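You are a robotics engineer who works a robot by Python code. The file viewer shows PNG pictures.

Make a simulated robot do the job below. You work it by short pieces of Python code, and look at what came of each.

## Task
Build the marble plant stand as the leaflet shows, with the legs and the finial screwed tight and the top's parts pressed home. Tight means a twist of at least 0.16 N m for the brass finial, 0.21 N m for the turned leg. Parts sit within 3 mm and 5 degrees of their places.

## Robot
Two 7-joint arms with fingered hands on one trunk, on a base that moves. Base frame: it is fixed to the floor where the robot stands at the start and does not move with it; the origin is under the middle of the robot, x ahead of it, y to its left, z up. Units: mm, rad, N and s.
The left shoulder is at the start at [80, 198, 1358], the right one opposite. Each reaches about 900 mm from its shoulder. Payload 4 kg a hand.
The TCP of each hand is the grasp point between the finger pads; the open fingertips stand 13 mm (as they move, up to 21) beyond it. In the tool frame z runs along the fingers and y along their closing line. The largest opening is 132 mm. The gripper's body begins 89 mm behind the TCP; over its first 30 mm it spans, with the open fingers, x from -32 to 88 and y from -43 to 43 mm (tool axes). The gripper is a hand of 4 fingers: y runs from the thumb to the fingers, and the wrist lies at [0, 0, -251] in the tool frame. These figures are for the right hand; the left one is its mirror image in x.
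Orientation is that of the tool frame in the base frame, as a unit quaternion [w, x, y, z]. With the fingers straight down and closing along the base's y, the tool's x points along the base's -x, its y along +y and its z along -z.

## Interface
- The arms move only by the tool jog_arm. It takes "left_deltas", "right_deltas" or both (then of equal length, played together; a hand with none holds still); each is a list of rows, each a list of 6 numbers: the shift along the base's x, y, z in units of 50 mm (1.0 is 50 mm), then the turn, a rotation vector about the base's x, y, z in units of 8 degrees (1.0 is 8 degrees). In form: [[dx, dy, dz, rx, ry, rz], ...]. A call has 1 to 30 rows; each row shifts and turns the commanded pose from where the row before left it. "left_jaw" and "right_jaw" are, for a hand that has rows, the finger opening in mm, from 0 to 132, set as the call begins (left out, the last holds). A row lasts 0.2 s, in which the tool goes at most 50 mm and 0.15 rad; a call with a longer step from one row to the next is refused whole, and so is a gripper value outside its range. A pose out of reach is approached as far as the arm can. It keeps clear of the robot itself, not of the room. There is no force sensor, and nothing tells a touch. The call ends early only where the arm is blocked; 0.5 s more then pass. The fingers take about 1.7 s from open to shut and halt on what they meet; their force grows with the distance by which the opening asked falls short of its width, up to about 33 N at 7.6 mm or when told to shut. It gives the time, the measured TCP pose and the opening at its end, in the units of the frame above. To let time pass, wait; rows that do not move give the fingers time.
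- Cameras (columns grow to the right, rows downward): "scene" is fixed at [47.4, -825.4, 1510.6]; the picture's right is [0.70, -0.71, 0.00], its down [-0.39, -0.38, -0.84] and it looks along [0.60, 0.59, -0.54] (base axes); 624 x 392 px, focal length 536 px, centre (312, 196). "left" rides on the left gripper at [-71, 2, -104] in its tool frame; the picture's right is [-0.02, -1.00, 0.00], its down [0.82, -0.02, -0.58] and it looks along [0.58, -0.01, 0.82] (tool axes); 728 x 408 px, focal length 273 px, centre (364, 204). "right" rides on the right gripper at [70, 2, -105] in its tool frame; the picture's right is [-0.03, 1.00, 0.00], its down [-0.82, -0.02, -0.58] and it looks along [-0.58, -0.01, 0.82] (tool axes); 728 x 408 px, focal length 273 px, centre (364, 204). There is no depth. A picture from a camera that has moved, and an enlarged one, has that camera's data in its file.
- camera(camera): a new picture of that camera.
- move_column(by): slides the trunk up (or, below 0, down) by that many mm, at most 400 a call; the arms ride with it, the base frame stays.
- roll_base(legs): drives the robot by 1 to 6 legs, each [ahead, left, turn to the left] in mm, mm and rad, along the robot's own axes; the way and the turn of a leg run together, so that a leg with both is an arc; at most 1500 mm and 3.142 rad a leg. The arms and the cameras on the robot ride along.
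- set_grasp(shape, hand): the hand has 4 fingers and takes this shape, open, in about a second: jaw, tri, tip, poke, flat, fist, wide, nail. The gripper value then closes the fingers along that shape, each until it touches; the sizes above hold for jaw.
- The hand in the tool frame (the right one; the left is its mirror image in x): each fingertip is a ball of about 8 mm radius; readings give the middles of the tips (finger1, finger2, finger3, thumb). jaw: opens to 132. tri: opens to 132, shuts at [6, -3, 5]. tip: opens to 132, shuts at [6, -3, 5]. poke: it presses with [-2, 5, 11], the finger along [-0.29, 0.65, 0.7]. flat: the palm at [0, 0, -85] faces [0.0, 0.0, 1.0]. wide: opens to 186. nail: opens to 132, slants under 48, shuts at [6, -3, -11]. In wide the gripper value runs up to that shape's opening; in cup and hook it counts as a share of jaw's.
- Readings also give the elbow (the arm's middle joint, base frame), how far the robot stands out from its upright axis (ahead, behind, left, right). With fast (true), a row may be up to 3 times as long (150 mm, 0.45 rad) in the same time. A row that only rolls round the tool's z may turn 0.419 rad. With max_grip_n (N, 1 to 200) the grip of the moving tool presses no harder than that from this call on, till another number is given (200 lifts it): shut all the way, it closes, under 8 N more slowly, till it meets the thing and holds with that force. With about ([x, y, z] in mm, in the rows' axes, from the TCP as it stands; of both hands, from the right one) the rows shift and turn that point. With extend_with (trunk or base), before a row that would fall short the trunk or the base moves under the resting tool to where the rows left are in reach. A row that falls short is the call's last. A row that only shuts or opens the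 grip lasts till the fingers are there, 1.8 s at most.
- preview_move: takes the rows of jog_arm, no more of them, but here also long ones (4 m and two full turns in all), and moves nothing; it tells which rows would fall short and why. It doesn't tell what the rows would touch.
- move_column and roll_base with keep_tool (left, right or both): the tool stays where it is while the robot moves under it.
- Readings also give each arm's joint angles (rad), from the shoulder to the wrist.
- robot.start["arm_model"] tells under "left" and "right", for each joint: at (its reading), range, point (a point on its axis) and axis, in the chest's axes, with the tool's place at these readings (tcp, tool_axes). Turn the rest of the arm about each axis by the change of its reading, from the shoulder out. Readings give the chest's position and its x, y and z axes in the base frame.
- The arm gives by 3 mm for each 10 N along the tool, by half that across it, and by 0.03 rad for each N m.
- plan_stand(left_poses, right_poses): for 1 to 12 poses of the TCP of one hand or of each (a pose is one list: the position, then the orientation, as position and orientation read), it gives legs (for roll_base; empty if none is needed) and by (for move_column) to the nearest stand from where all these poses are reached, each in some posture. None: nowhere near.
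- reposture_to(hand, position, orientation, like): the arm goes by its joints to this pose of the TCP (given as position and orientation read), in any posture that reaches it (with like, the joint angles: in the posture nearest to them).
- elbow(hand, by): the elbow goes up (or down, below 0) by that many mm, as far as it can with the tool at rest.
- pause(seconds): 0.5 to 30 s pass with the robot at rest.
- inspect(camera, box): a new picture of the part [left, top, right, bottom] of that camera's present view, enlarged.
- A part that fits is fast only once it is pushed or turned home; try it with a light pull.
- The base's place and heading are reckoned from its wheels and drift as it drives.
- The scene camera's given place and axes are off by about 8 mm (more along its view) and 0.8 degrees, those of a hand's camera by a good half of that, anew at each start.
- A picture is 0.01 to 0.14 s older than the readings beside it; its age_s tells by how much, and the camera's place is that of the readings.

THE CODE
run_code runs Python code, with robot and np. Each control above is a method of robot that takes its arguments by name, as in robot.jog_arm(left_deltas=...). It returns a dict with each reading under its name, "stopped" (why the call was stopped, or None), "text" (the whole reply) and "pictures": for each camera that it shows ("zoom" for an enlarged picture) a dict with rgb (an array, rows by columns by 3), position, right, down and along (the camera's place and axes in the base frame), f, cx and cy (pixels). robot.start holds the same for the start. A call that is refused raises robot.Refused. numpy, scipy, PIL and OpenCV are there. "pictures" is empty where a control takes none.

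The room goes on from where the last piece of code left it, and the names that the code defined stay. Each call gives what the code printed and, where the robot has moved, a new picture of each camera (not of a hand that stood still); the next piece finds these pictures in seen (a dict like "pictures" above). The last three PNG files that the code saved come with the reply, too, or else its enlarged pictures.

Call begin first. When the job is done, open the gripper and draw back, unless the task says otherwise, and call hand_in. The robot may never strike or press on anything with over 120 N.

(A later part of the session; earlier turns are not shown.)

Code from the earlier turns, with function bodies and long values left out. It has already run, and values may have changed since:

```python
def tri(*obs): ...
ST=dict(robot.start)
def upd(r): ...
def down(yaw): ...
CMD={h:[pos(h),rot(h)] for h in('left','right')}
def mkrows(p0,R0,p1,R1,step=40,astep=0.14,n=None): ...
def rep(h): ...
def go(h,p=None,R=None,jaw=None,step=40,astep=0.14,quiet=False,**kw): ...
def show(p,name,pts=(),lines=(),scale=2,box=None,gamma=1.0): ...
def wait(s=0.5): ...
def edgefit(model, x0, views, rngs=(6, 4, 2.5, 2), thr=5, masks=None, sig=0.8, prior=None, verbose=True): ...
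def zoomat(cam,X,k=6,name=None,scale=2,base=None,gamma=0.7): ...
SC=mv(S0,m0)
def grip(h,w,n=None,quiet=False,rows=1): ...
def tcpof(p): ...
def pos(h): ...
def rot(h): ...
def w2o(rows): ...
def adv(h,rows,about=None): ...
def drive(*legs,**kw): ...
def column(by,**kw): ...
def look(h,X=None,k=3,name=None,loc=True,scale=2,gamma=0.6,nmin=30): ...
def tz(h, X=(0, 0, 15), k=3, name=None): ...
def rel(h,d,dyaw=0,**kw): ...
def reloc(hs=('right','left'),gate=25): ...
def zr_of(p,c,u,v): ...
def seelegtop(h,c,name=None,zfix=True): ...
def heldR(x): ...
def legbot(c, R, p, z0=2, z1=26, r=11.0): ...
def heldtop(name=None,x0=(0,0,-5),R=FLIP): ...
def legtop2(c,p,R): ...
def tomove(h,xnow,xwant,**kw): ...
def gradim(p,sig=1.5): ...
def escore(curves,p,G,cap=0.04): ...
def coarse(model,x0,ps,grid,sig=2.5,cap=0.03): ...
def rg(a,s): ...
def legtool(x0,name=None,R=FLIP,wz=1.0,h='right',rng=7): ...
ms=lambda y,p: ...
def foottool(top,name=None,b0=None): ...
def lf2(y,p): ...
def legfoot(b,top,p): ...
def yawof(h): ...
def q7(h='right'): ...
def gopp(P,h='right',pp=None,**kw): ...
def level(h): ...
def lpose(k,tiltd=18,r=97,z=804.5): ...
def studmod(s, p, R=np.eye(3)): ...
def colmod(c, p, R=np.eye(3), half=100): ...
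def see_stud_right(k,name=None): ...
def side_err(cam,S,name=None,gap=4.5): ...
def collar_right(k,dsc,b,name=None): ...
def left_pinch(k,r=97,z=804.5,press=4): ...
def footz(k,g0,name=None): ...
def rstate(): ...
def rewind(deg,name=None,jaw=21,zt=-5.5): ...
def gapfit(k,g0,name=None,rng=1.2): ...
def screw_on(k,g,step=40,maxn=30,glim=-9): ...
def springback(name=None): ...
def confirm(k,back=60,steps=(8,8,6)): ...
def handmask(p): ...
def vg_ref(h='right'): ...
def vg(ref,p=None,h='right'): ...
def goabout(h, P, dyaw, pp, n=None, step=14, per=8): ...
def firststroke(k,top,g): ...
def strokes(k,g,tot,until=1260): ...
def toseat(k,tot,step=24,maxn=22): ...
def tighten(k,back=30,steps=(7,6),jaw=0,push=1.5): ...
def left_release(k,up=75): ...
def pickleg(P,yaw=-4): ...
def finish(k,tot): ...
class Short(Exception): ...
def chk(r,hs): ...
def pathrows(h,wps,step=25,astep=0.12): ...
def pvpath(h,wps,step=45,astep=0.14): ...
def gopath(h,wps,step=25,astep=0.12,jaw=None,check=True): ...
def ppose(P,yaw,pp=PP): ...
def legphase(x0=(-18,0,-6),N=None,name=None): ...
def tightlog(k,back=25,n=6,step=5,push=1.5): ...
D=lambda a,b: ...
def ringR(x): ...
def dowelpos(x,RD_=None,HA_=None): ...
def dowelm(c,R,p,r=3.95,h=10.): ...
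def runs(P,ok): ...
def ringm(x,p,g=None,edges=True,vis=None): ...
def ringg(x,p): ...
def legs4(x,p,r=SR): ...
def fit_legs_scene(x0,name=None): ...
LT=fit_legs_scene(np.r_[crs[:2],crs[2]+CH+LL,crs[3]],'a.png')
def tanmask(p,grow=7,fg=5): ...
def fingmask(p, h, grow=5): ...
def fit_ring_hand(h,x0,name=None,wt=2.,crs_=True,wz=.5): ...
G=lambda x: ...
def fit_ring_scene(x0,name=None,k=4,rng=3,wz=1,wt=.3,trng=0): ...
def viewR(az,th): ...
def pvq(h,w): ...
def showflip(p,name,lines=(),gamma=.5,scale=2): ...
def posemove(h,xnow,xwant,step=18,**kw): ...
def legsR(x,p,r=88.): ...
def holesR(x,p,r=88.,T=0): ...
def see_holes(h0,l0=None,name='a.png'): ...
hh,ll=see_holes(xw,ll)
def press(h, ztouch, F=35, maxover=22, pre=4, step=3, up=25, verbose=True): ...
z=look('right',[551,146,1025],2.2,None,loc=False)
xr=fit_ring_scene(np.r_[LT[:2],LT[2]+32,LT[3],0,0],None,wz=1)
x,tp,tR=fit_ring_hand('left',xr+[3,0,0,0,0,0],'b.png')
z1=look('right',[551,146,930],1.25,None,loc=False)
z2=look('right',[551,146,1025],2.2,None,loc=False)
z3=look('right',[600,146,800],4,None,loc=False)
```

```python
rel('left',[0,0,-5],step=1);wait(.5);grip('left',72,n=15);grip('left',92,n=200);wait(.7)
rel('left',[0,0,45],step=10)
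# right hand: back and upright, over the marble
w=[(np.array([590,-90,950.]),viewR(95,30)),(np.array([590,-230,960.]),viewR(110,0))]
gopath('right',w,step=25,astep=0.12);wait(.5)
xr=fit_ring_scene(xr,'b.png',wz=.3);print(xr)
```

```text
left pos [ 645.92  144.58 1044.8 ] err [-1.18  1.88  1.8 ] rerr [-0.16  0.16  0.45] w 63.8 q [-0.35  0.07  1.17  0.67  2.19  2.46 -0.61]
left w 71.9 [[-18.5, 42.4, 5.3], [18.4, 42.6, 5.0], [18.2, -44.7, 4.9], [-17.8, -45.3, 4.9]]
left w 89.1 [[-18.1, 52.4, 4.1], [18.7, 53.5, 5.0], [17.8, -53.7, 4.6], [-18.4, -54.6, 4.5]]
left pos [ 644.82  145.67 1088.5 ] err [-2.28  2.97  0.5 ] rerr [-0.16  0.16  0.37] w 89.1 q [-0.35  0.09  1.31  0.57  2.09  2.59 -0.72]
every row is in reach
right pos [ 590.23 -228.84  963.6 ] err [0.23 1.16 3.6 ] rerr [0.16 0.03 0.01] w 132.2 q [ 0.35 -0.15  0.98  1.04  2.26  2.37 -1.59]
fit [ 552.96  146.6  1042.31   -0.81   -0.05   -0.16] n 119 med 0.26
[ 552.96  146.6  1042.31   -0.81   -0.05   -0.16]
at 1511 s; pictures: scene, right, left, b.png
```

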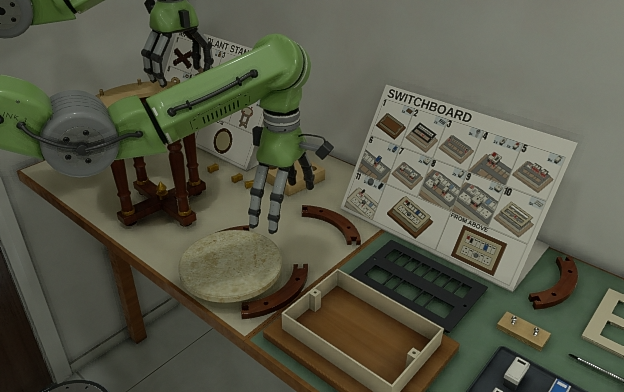

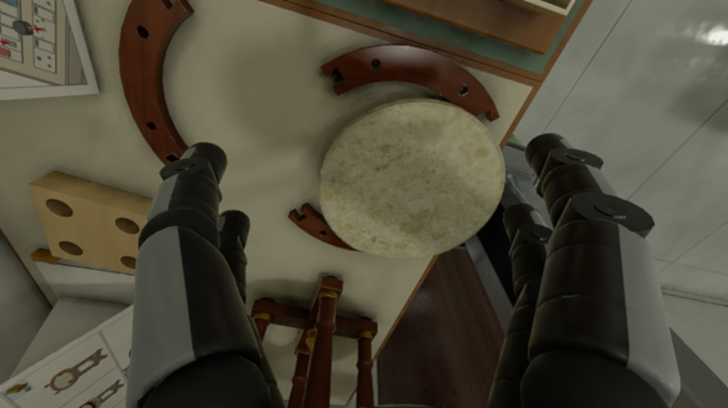

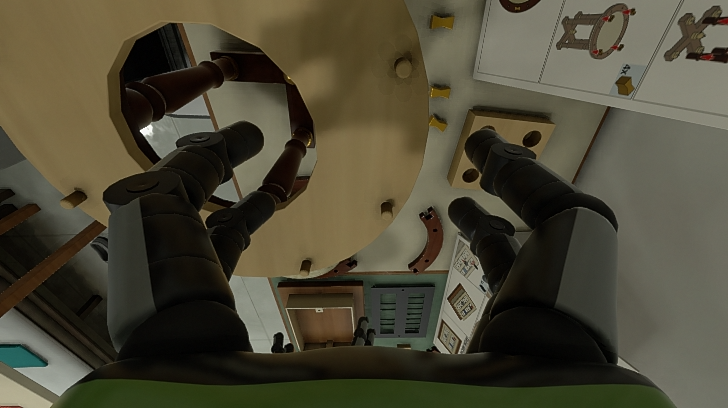

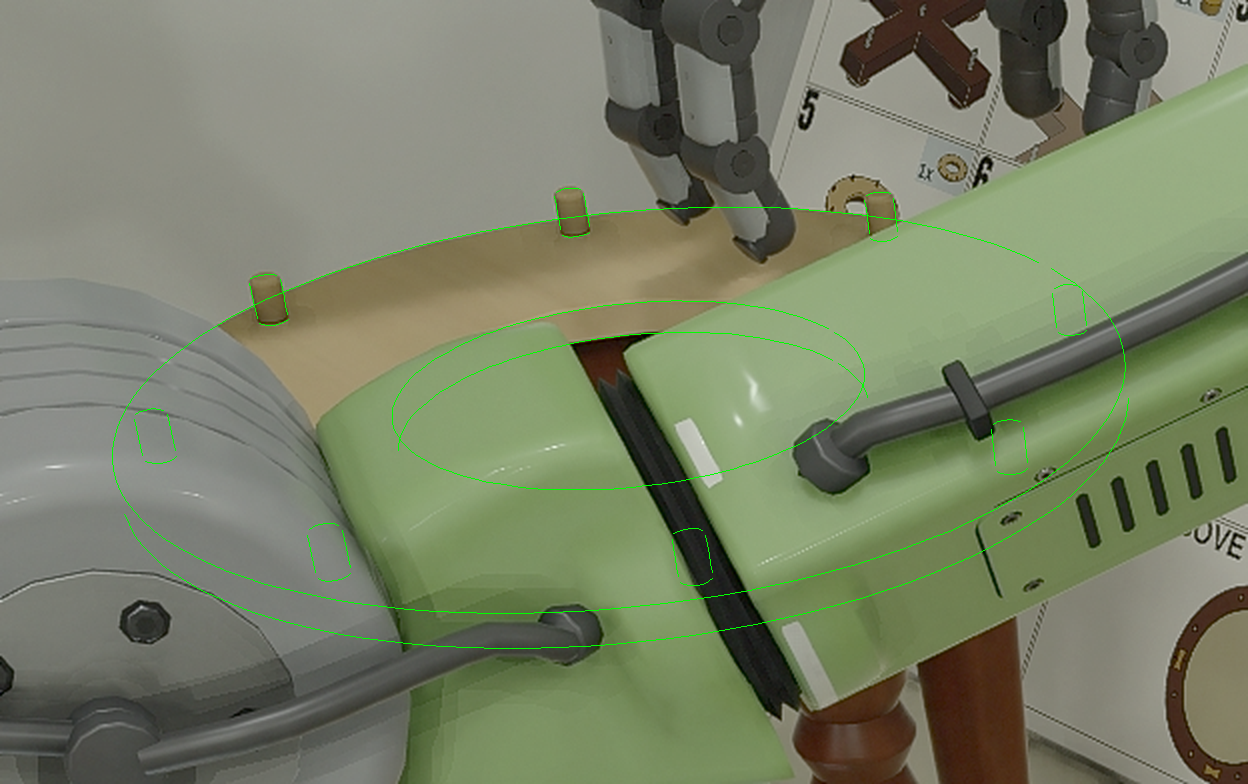

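```python
zm=zoomat('scene',[515,-154,815],4,'a.png',base=SC)
print(ST['robot x, y, heading'])
drive([50-116.6,-112,0]);reloc()
rep('left');rep('right')
```

```text
[116.4, 112.0, -0.003]
None [42.8, -0.6, -0.008] [48.0, -0.6, 1415.9] [610.0, 275.0, 284.0, 435.0]
locate [-0.93  1.86  0.52 -0.65 -1.09  1.34] inl 106 / 121
locate [-2.34  1.37  0.16  1.74  1.2   2.05] inl 49 / 61
OD 0.27465997213999227 [-3.22  1.25  0.  ]
left pos [ 577.24   31.43 1087.6 ] err [0. 0. 0.] rerr [0. 0. 0.] w 89.1 q [-0.35  0.09  1.31  0.57  2.09  2.59 -0.71]
right pos [ 521.13 -340.64  961.2 ] err [0. 0. 0.] rerr [0. 0. 0.] w 132.2 q [ 0.35 -0.16  0.98  1.04  2.26  2.37 -1.59]
at 1514 s; pictures: scene, right, left, a.png
```

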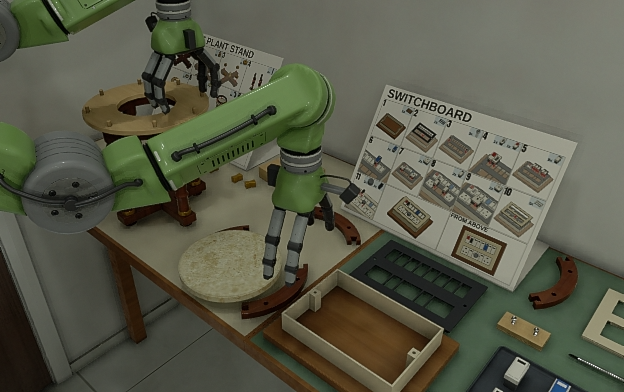

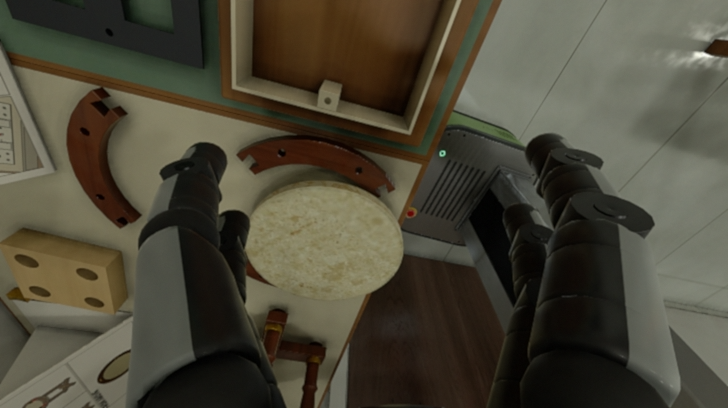

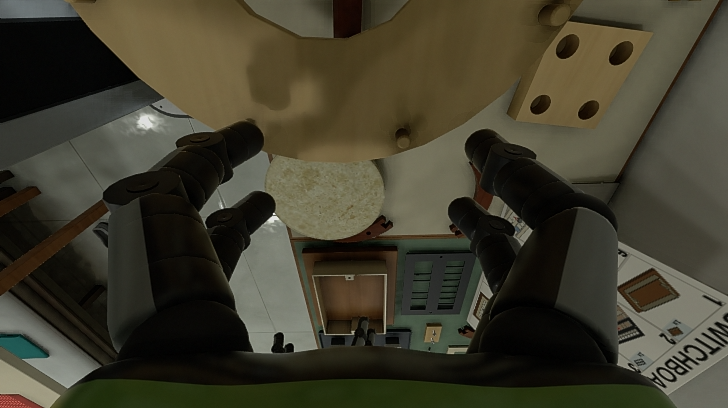

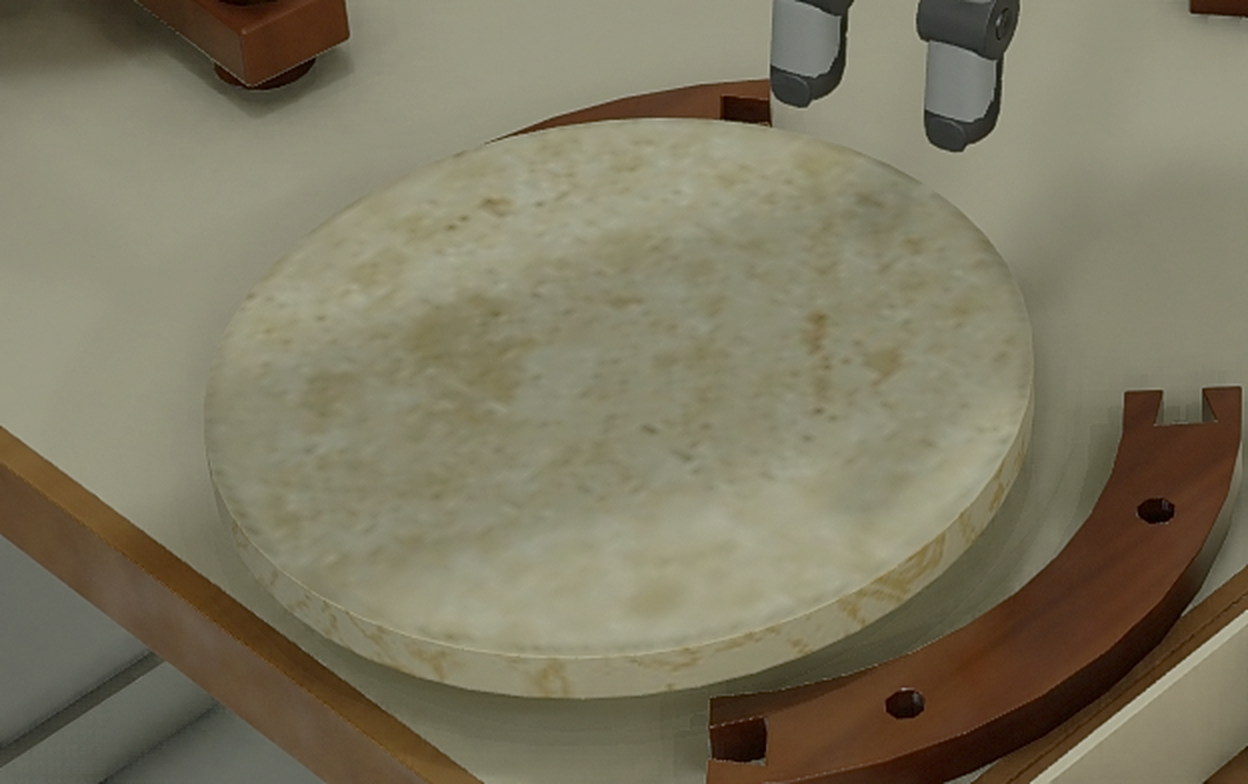

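```python
def marbm(x,p,Rm=None,Tm=None,vis=None):
    # x=[cx,cy,ztop,0,tx,ty,(R,T)]
    Rm=x[6] if len(x)>6 else MR;Tm=x[7] if len(x)>7 else MT
    R=ringR(np.r_[x[:3],0,x[4:6]]);c=np.array(x[:3]);a=np.linspace(0,2*np.pi,160,endpoint=False);U0=np.c_[np.cos(a),np.sin(a),0*a];U=U0@R.T;ax=R@[0,0,1]
    cv=np.array(vis[:3]) if vis is not None else c
    fo=((p['position']-(cv+99*U0))*U0).sum(1)
    return [c+Rm*U]+runs(c+Rm*U-Tm*ax,fo>30)
zr=look('right',[515,-154,815],2.2)
m0=np.array([515.3,-154.5,822.5,0,0,0,99,12.5])
mm=edgefit(lambda x,p:marbm(x,p,vis=m0),m0,[zm,zr],rngs=(5,3,2,2),thr=2,masks=[None,fingmask(zr,'right',3)],prior=lambda x:x[3:6]*50)
show(zm,'a.png',lines=marbm(mm,zm),gamma=.7);show(zr,'b.png',lines=marbm(mm,zr),gamma=.7)
```

```text
fit [ 515.3  -153.94  822.54    0.     -0.31   -0.1    99.24   12.06] n 370 med 0.25
at 1514 s; pictures: a.png, b.png
```

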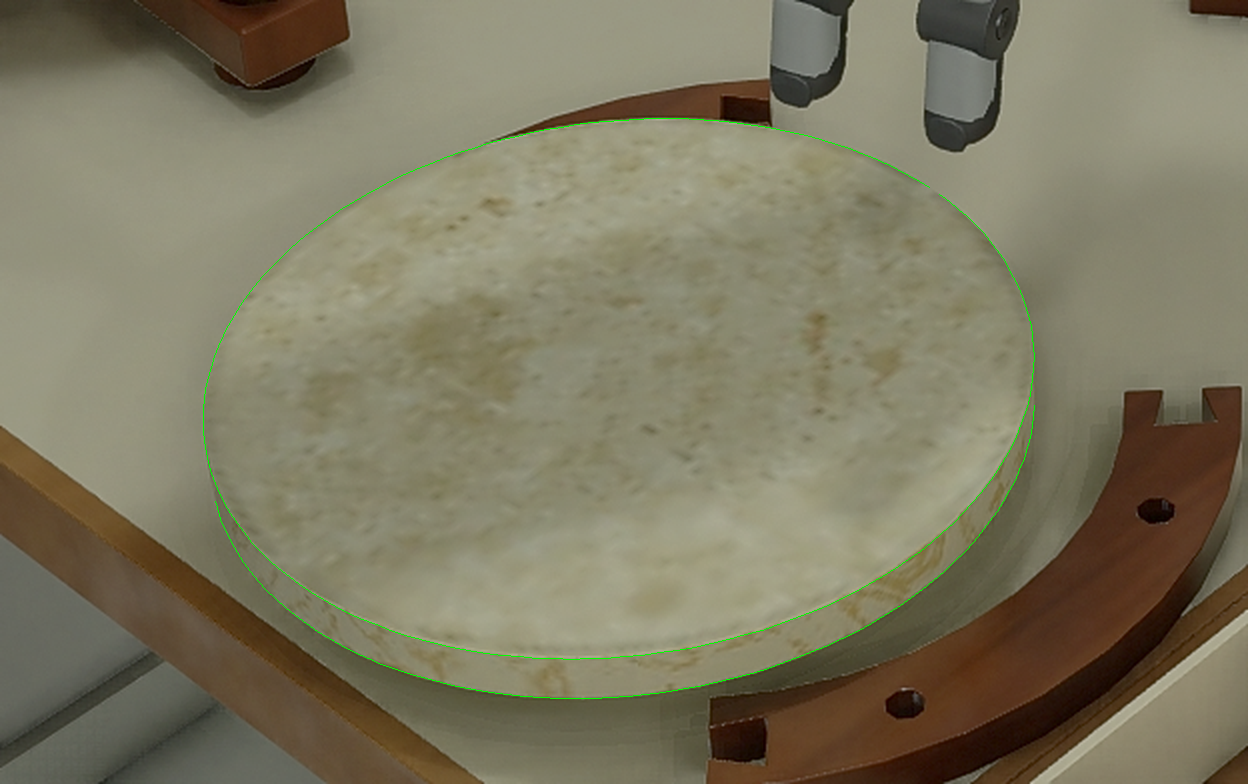

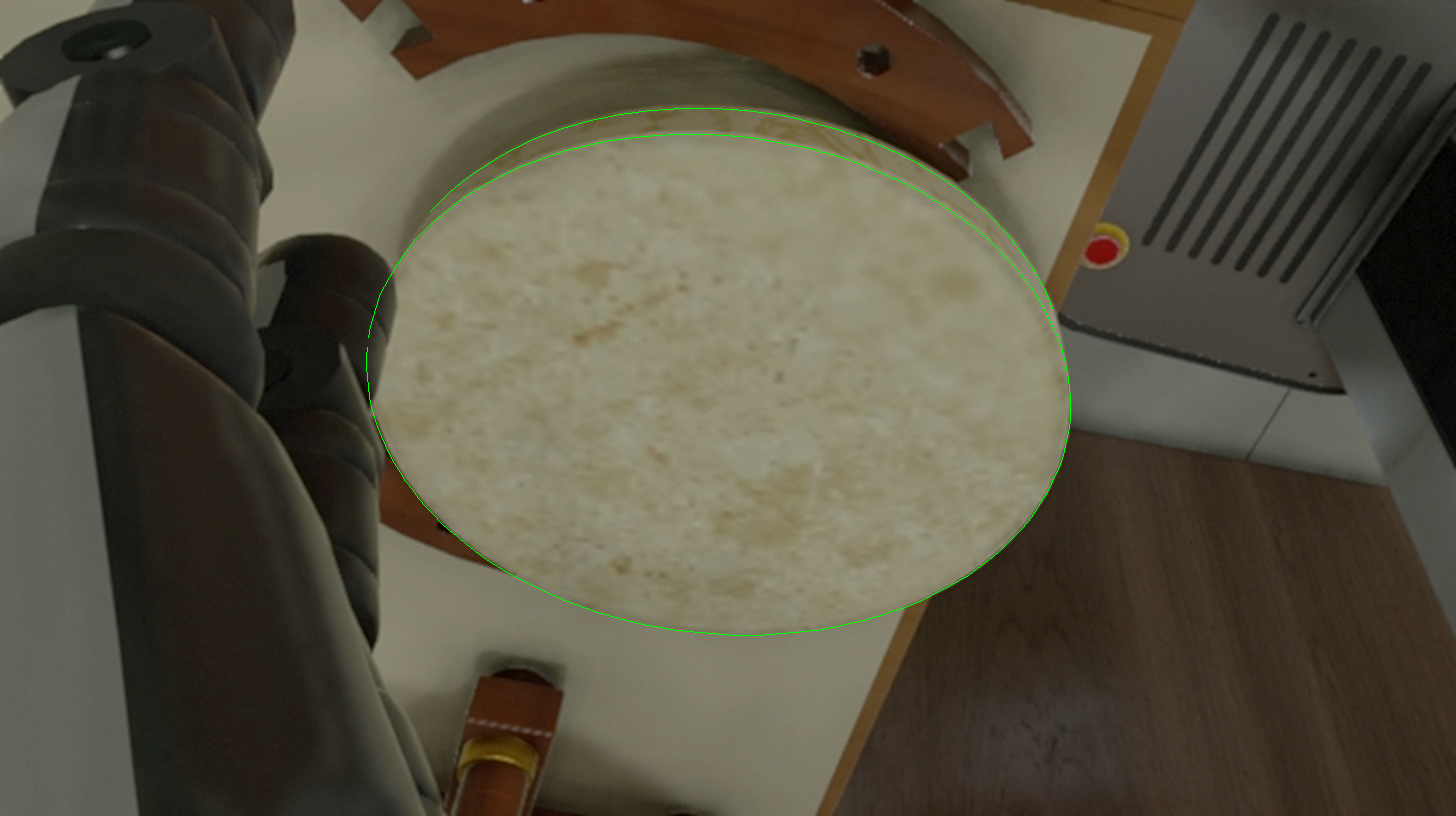

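```python
MR,MT=99.2,12.0;MC=np.array([515.3,-154.0,822.5])
pr=look('right');ps=SC
# box corners on top edge nearest the marble
A=tri((ps,281.5,313.5),(pr,409,131));B=tri((ps,339,269),(pr,232,90));print(A,B)
print(ST['trunk travel left (down, up)'])
show(pr,'a.png',pts=[A[0],B[0]] if isinstance(A,tuple) else [A,B],gamma=.7)
```

```text
(array([ 482.1 , -336.73,  837.47]), array([2.27, 2.27])) (array([ 630.01, -328.71,  841.62]), array([1.78, 1.78]))
[-825.0, 15.0]
at 1514 s; pictures: a.png
```

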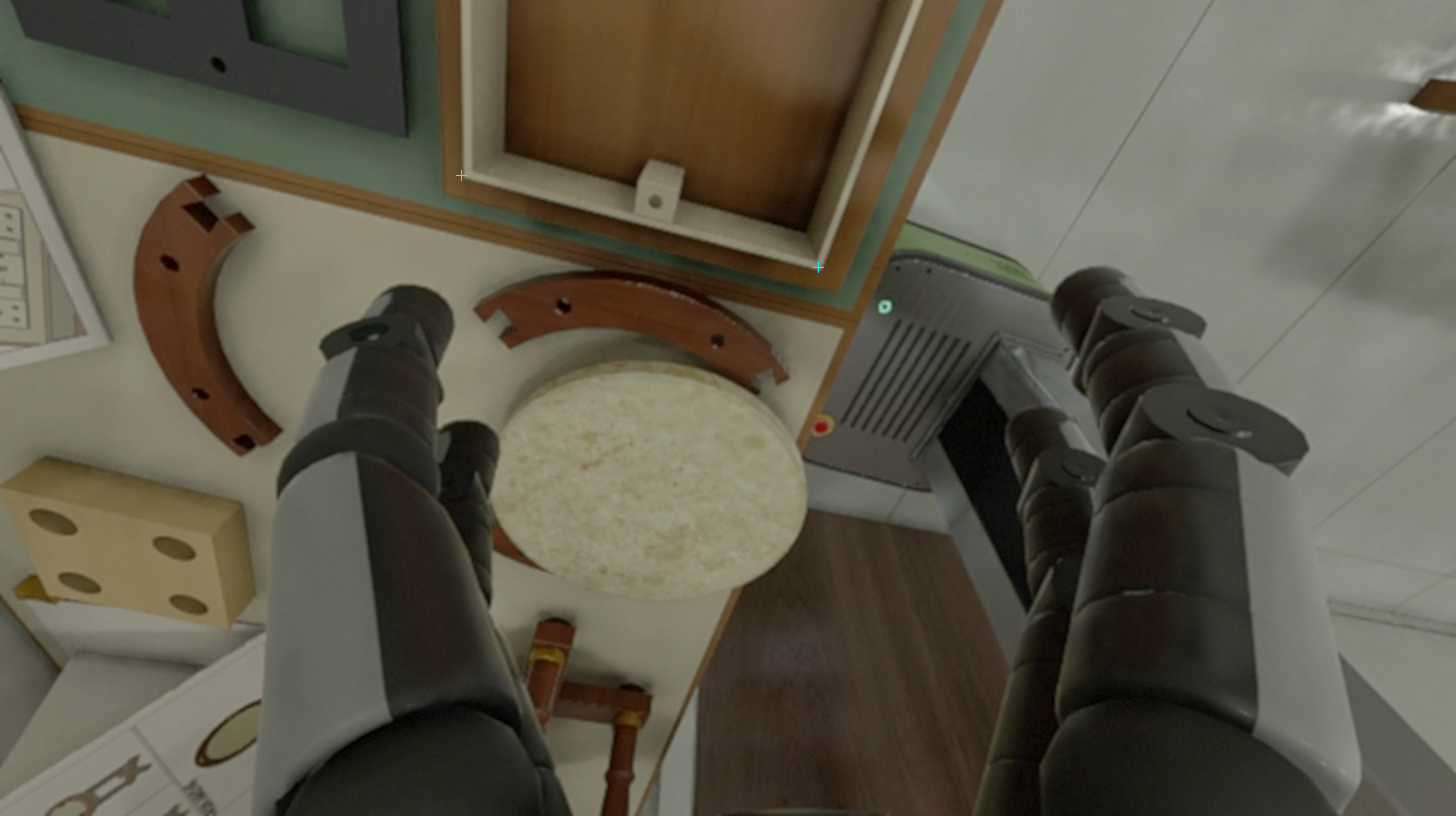

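```python
def rows2(wl,wr,step=25,astep=0.12):
    L=[];Rr=[];pl,Rl_=CMD['left'];pr_,Rr_=CMD['right']
    for (a,A),(b,B) in zip(wl,wr):
        n=max(len(mkrows(pl,Rl_,a,A,step,astep)),len(mkrows(pr_,Rr_,b,B,step,astep)))
        L+=mkrows(pl,Rl_,a,A,n=n);Rr+=mkrows(pr_,Rr_,b,B,n=n);pl,Rl_,pr_,Rr_=np.array(a,float),A,np.array(b,float),B
    return L,Rr
def jog2(L,Rr,jaw=None,**kw):
    for i in range(0,len(L),30):
        a=dict(left_deltas=w2o(L[i:i+30]),right_deltas=w2o(Rr[i:i+30]))
        if jaw is not None: a.update(left_jaw=float(jaw),right_jaw=float(jaw))
        r=upd(robot.jog_arm(**a,**kw));adv('left',L[i:i+30]);adv('right',Rr[i:i+30]);chk(r,['left','right'])
def pv2(wl,wr,step=50,astep=.14):
    L,Rr=rows2(wl,wr,step,astep)
    if len(L)>30: L,Rr=rows2(wl,wr,step*2,astep*2)
    t=robot.preview_move(left_deltas=w2o(L),right_deltas=w2o(Rr))['text'];print(t[:700].split('\nat ')[0]);return 'every row' in t.split('\n')[0]
def rel2(dl,dr=None,step=10,quiet=False,**kw):
    dr=dl if dr is None else dr
    jog2(*rows2([(CMD['left'][0]+dl,CMD['left'][1])],[(CMD['right'][0]+dr,CMD['right'][1])],step),**kw)
    if not quiet: rep('left');rep('right')
UA=np.array([-1,1,0])/2**.5;RM=down(135)
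def mp(c,d,z): return (np.r_[c[:2],z]+d*UA,RM),(np.r_[c[:2],z]-d*UA,RM)
RC=np.array([552.5,146.5,1042.8])
seq=[mp(MC,112,860),mp(MC,98,820),mp(MC,98,1085),mp(RC,98,1085),mp(RC,98,1055),mp(RC,112,1095)]
wl=[(np.array([450,-65,1085.]),down(120))]+[s[0] for s in seq];wr=[(np.array([590,-250,940.]),down(125))]+[s[1] for s in seq]
ok=pv2(wl,wr)
if ok:
    jog2(*rows2(wl[:2],wr[:2],25),jaw=116);wait(.5);rep('left');rep('right');print(ST['left_elbow'],ST['right_elbow'])
```

```text
left hand would fall short: row 25 (row 25: joint 3, 6 at its end (1 is at the shoulder); short by 13.0 mm and 0.0 rad; no clear posture reaches the last pose from here; it does with the base -71.0 mm ahead and 71.0 to the left; it does with the tool turned by [0.192, -0.192, 0.0] rad about the base axes; with extend_with the robot looks for a place from which the rows are in reach)
left fingertips at the last pose, as now bent (base frame): [[426.0, 197.0, 1091.0], [450.0, 171.0, 1091.0], [527.0, 247.0, 1091.0], [501.0, 273.0, 1091.0]]
right fingertips at the last pose, as now bent (base frame): [[594.0, -3.0, 1092.0], [569.0, 22.0, 1092.0], [674.0, 126.0, 1091.0], [700.0, 101.0, 1091.0]]
at 1514 s; pictures: scene
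```

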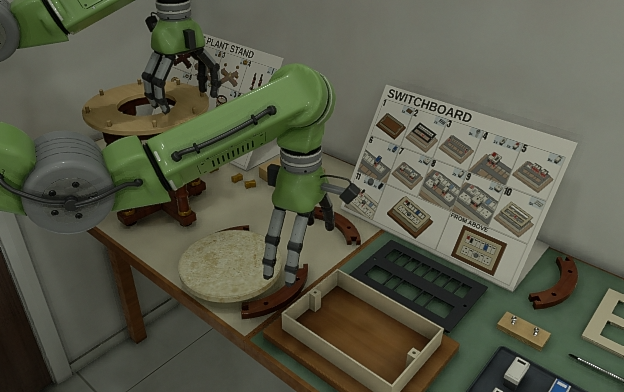

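```python
column(14);drive([-40,0,0]);reloc()
ok=pv2(wl,wr)
if ok:
    jog2(*rows2(wl[:2],wr[:2],25),jaw=116);wait(.5);rep('left');rep('right');print(ST['left_elbow'],ST['right_elbow'])
```

```text
None [48.0, -1.2, 1429.6]
None [0.7, -0.5, -0.008] [9.8, -0.2, 1428.5] [610.0, 275.0, 284.0, 436.0]
locate [ 0.86 -1.95 -0.83  0.75  1.58  0.97] inl 72 / 100
locate [ 2.56 -1.29 -1.63  3.95  2.84  1.89] inl 68 / 80
OD 0.33096865896577715 [-1.72 -0.89  0.  ]
every row is in reach
left fingertips at the last pose, as now bent (base frame): [[425.0, 199.0, 1090.0], [450.0, 173.0, 1090.0], [527.0, 249.0, 1090.0], [501.0, 275.0, 1090.0]]
right fingertips at the last pose, as now bent (base frame): [[592.0, 0.0, 1090.0], [567.0, 26.0, 1090.0], [672.0, 130.0, 1090.0], [698.0, 104.0, 1090.0]]
left pos [435.43 -77.06 861.2 ] err [-0.67 -2.26  1.2 ] rerr [-0.21  0.09  0.15] w 115.7 q [-0.66  0.04  0.63  0.89  2.53  1.89  0.84]
right pos [ 592.83 -232.66  859.7 ] err [-1.66  0.54 -0.3 ] rerr [0.04 0.11 0.05] w 115.1 q [ 0.07  0.41  0.39  0.66  2.6   1.76 -1.4 ]
[195.4, 114.6, 1152.7] [291.4, -210.9, 1181.6]
at 1521 s; pictures: scene, right, left
```

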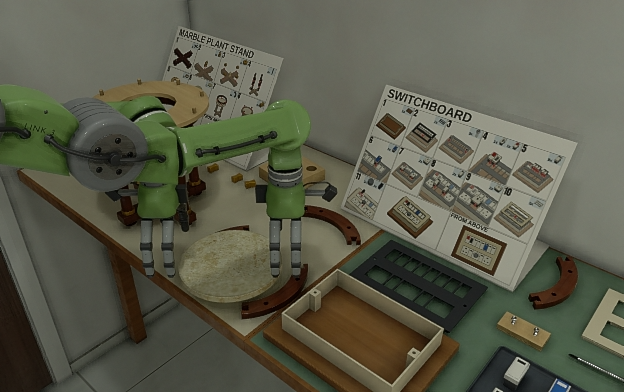

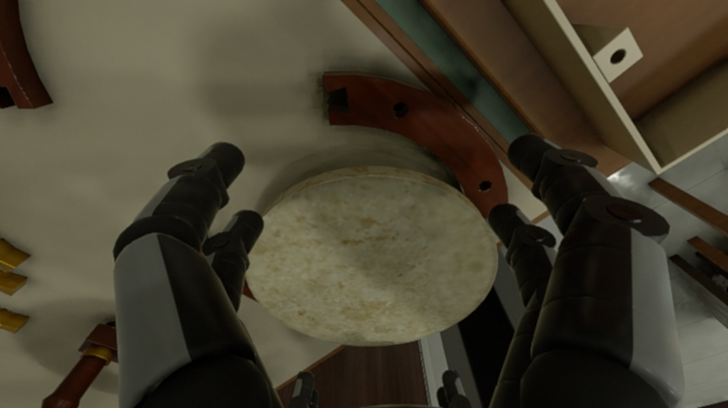

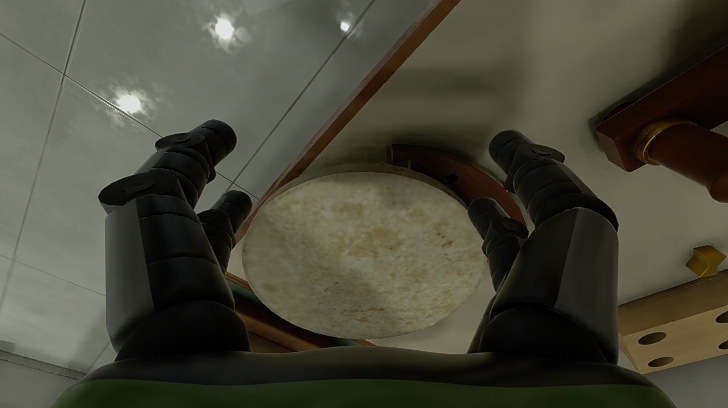

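```python
def seemarble(h,c0,name=None,k=1.6,crs_=True,wt=.5,t0=(0,0)):
    x0=np.r_[c0[:3],0,t0]
    z,t=tz(h,rot(h).inv().apply(np.array(c0[:3])-pos(h))*[.75,1,1],k);mk=fingmask(z,h,3)
    m=lambda x,p:marbm(x,p,vis=x0)
    x=coarse(m,x0,[z],{0:rg(4,1),1:rg(4,1),2:rg(3,1)},sig=1.2) if crs_ else x0
    x=edgefit(m,x,[z],rngs=(5,3,2,2),thr=2,masks=[mk],prior=lambda x:np.r_[x[3]*50,(x[4:6]-t0)*wt],verbose=False)
    if name: show(z,name,lines=m(x,z),gamma=.6)
    tp,tR=tcpof(z);ct=tR.inv().apply(x[:3]-tp);nt=tR.inv().apply(ringR(x)@[0,0,1])
    print(h,'marble',x.round(2),'in tool',ct.round(2),'normal',np.degrees(nt[:2]).round(2))
    return x,ct,nt
xl,cl,nl=seemarble('left',MC,'a.png');xr_,cr_,nr=seemarble('right',MC,'b.png')
print(ST['left_fingertips'],ST['right_fingertips'])
```

```text
left marble [ 520.05 -153.65  821.99   -0.     -0.13   -0.04] in tool [113.35  -4.68  39.04] normal [ 0.08 -0.02]
right marble [ 518.97 -155.29  821.46   -0.      0.09    0.24] in tool [-108.48   -2.74   37.87] normal [ 0.04 -0.09]
[[-17.6, 67.1, 5.1], [18.0, 65.8, 4.3], [18.0, -64.8, 6.0], [-18.7, -65.3, 3.8]] [[17.7, 66.8, 4.8], [-17.3, 65.7, 5.5], [-18.0, -66.8, 4.9], [17.6, -66.2, 5.6]]
at 1521 s; pictures: a.png, b.png
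```

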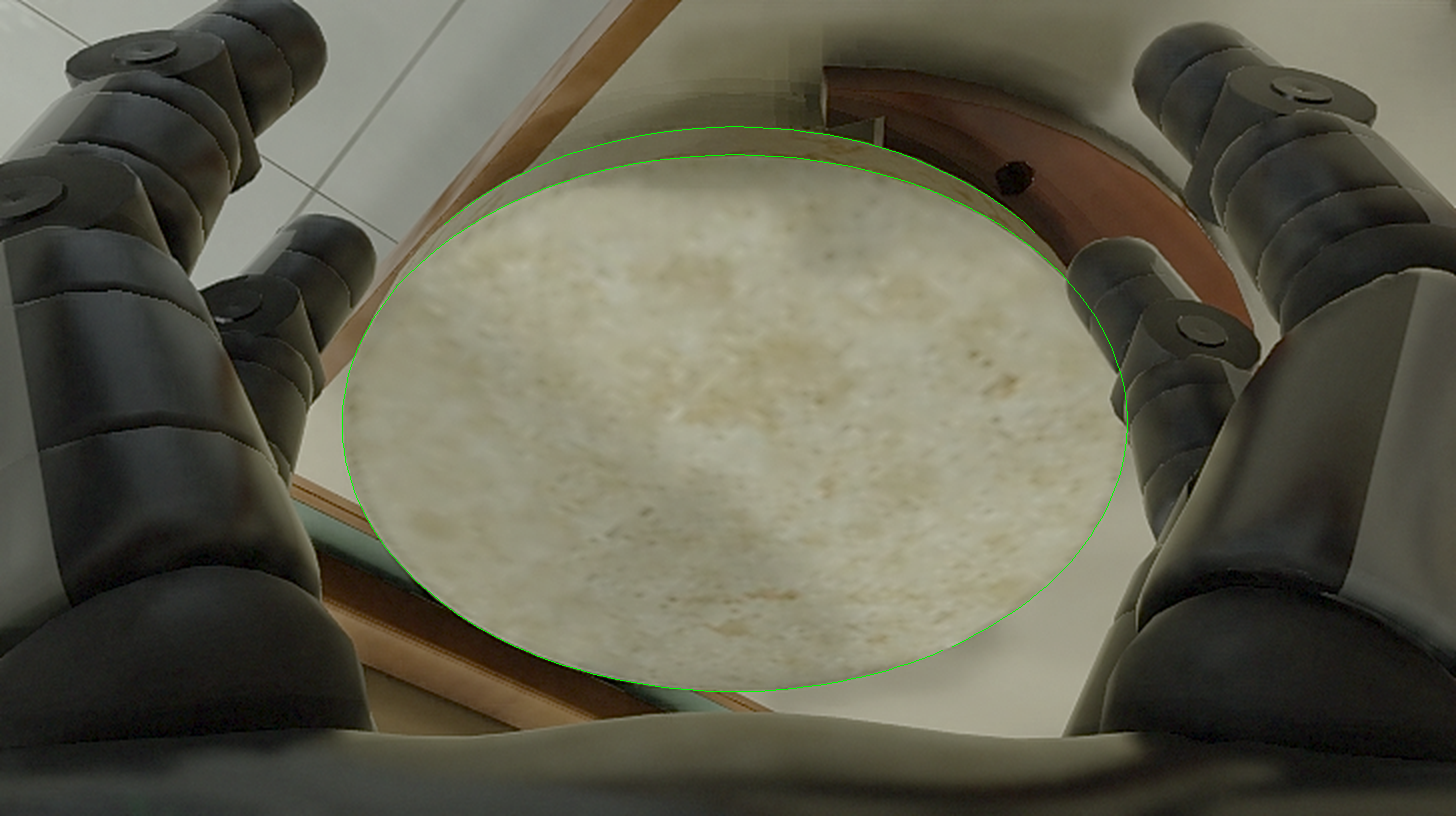

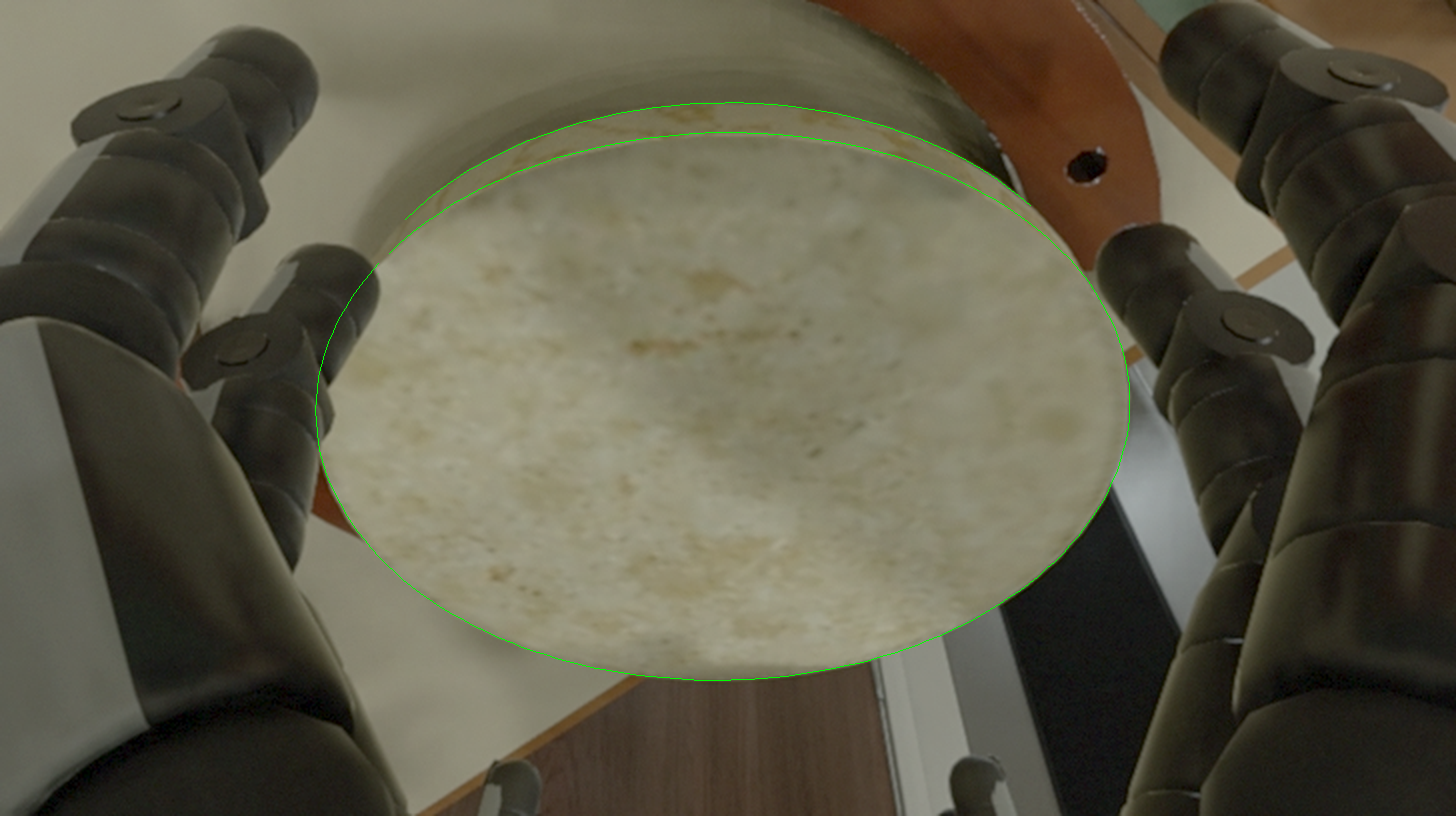

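```python
def tod(h,now,want): return CMD[h][1].apply(np.array(now)-np.array(want))
rel2(tod('left',cl,[110,0,15]),tod('right',cr_,[-110,0,15]),step=10);wait(.5)
c0=(xl[:3]+xr_[:3])/2
xl,cl,nl=seemarble('left',c0);xr_,cr_,nr=seemarble('right',c0)
rel2(tod('left',cl,[107,0,-1]),tod('right',cr_,[-107,0,-1]),step=5);wait(.5)
xl,cl,nl=seemarble('left',c0,'a.png');xr_,cr_,nr=seemarble('right',c0,'b.png')
zs=zoomat('scene',[515,-154,825],3.5,'c.png',base=SC)
```

```text
left pos [441.32 -74.43 835.9 ] err [-0.47 -0.57 -0.06] rerr [-0.21  0.09  0.15] w 115.7 q [-0.65  0.1   0.55  0.84  2.58  1.79  0.88]
right pos [ 595.83 -231.84  836.8 ] err [-1.68  0.5  -0.33] rerr [0.19 0.17 0.05] w 115.1 q [ 0.06  0.48  0.29  0.6   2.65  1.64 -1.34]
left marble [ 518.23 -154.38  820.81    0.     -0.37    0.28] in tool [111.13   1.48  15.3 ] normal [ 0.06 -0.37]
right marble [ 516.72 -154.31  821.87    0.      0.11    0.42] in tool [-110.1     0.93   15.98] normal [ 0.25 -0.36]
left pos [442.93 -77.52 818.9 ] err [-0.72  0.31 -0.76] rerr [-0.11  0.04  0.15] w 115.7 q [-0.65  0.15  0.49  0.8   2.62  1.72  0.92]
right pos [ 594.02 -230.95  821.2 ] err [-0.64 -0.15  1.05] rerr [0.04 0.11 0.05] w 115.1 q [ 0.06  0.52  0.23  0.56  2.68  1.57 -1.31]
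left marble [ 519.56 -154.16  821.85    0.      0.05    0.26] in tool [107.32   1.3   -1.9 ] normal [ 0.33 -0.05]
right marble [ 516.88 -155.16  822.81    0.      0.07    0.02] in tool [-106.93   -0.65   -1.79] normal [ 0.04 -0.05]
at 1524 s; pictures: scene, right, left, a.png, b.png, c.png
```

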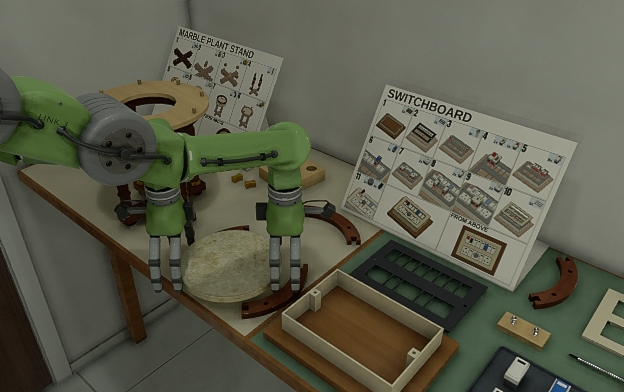

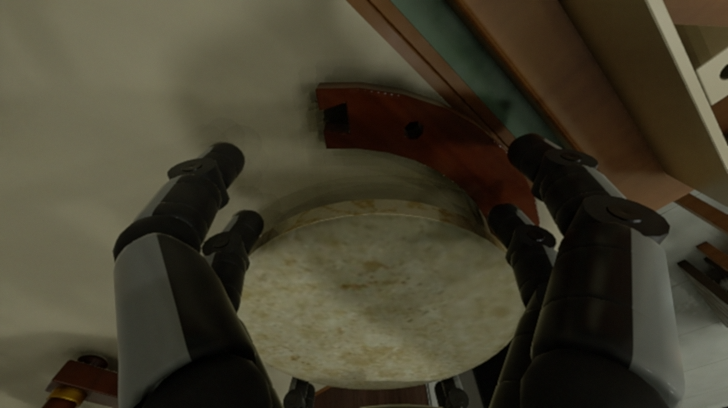

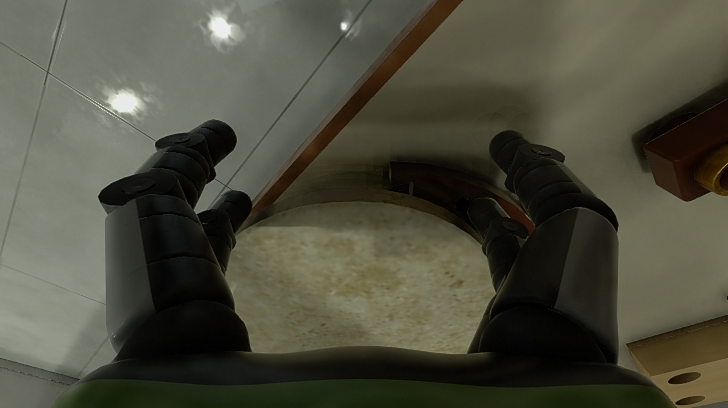

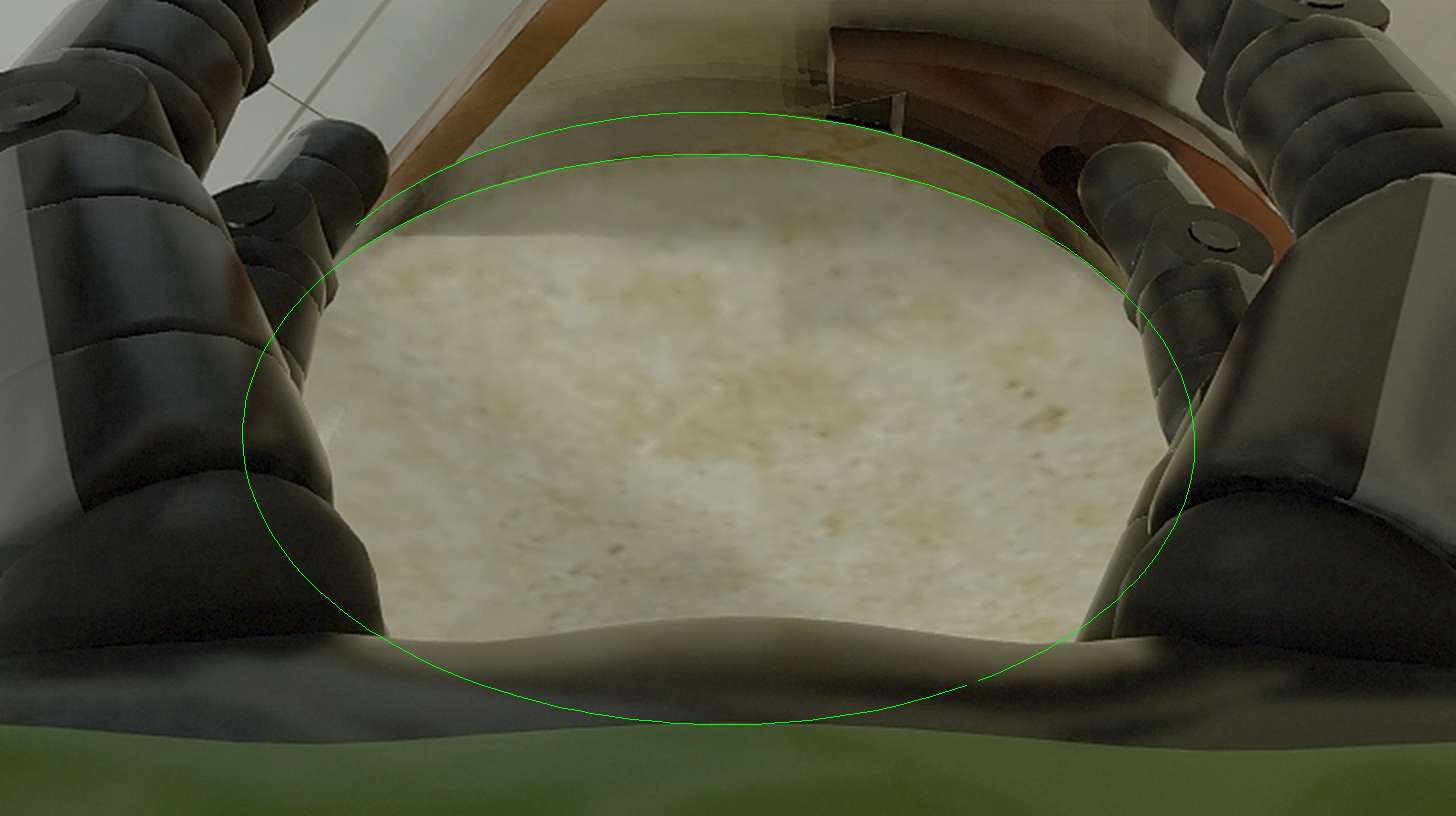

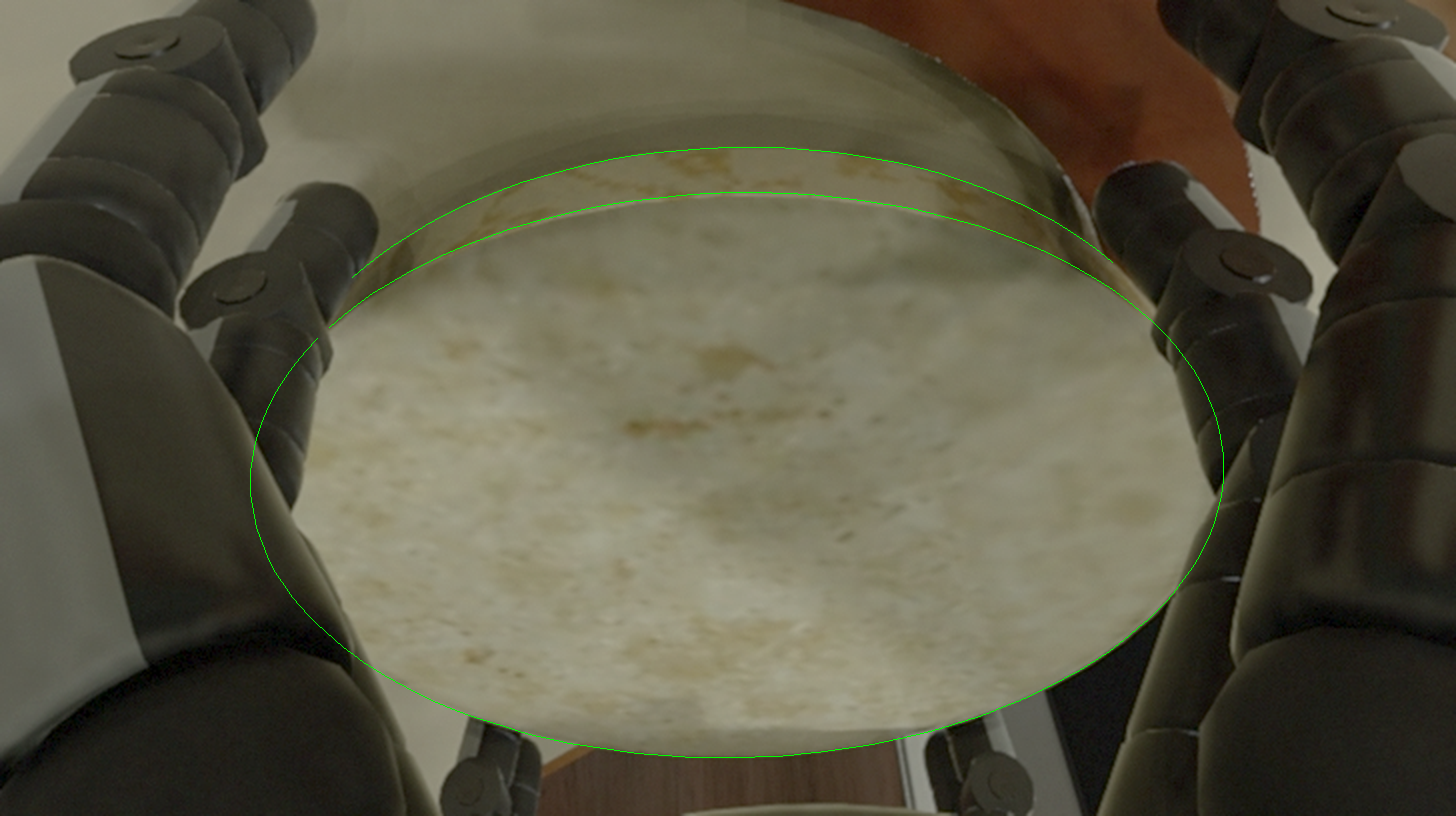

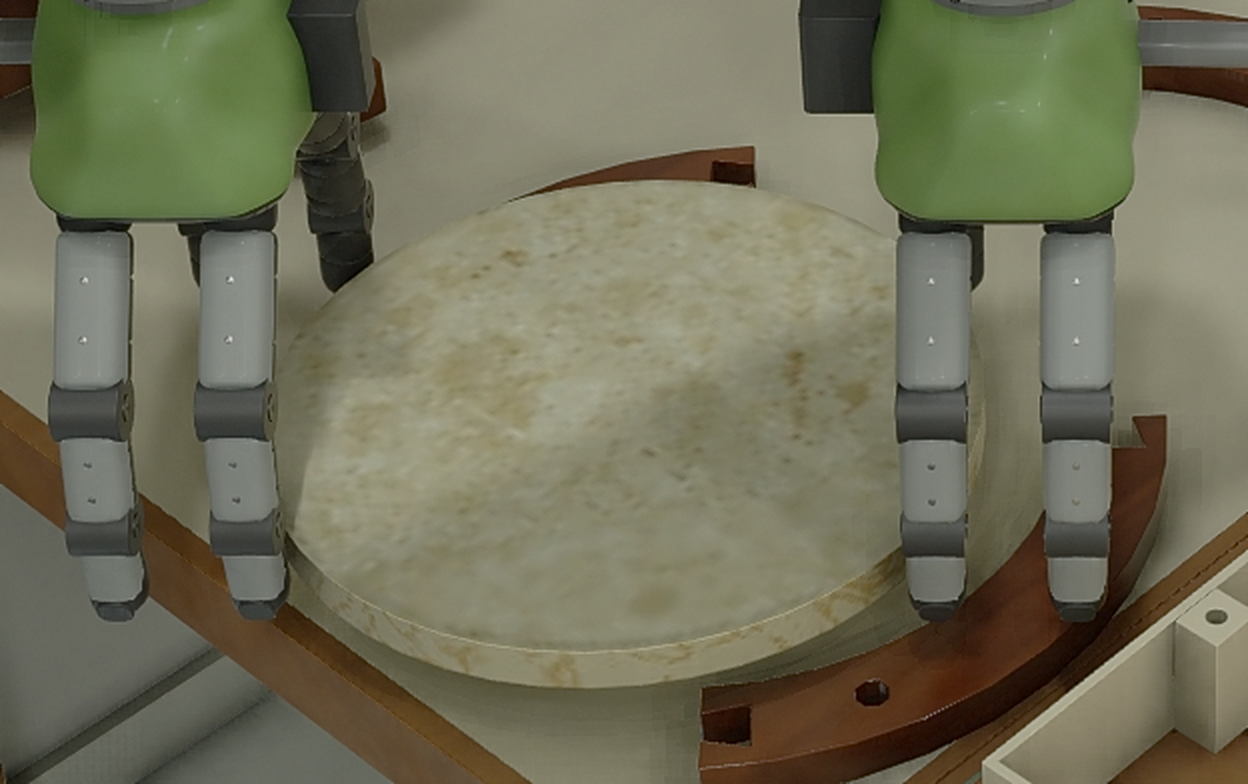

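```python
def gapm(): return (pos('left')-pos('right'))@UA
def gapc(): return (CMD['left'][0]-CMD['right'][0])@UA
def sq(): return (gapm()-gapc()-g0)/2/0.15
g0=gapm()-gapc();print(g0)
def sqrep():
    L=np.array(ST['left_fingertips']);Rr=np.array(ST['right_fingertips'])
    print('cmd %.1f meas %.1f F~%.0f'%(gapc(),gapm(),sq()),'L',L[1:3].round(0).tolist(),'R',Rr[1:3].round(0).tolist(),'dz',(pos('left')-CMD['left'][0])[2].round(1),(pos('right')-CMD['right'][0])[2].round(1))
rel2(tod('left',cl,[103,0,-1.5]),tod('right',cr_,[-103,0,-1.5]),step=1.5,quiet=True);wait(.5);sqrep()
for i in range(4):
    rel2(-2*UA,2*UA,step=1,quiet=True);wait(.5);sqrep()
xl,cl,nl=seemarble('left',c0,'a.png');xr_,cr_,nr=seemarble('right',c0,'b.png')
zs=zoomat('scene',[515,-154,825],3.5,'c.png',base=SC)
```

```text
0.17468676699598973
cmd 206.7 meas 206.4 F~-2 L [[18.0, 66.0, 4.0], [18.0, -66.0, 6.0]] R [[-17.0, 66.0, 6.0], [-18.0, -67.0, 5.0]] dz -0.3 -0.4
cmd 202.7 meas 201.4 F~-5 L [[18.0, 66.0, 4.0], [19.0, -67.0, 5.0]] R [[-17.0, 66.0, 6.0], [-18.0, -67.0, 5.0]] dz 1.3 -0.0
cmd 198.7 meas 200.1 F~4 L [[18.0, 67.0, 5.0], [18.0, -65.0, 5.0]] R [[-17.0, 66.0, 6.0], [-19.0, -66.0, 5.0]] dz -0.5 -0.8
cmd 194.7 meas 196.6 F~6 L [[18.0, 67.0, 4.0], [18.0, -67.0, 5.0]] R [[-18.0, 67.0, 4.0], [-19.0, -66.0, 5.0]] dz -1.8 0.7
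cmd 190.7 meas 198.3 F~25 L [[18.0, 67.0, 4.0], [18.0, -67.0, 5.0]] R [[-18.0, 67.0, 5.0], [-19.0, -66.0, 5.0]] dz -1.5 0.8
left marble [ 516.94 -154.81  822.54    0.     -0.08    0.42] in tool [98.63 -0.28 -2.88] normal [-0.02 -0.37]
right marble [ 516.99 -156.32  822.47   -0.     -0.05    0.08] in tool [-98.61   0.49  -2.06] normal [ 0.51 -0.06]
at 1532 s; pictures: scene, right, left, a.png, b.png, c.png
```

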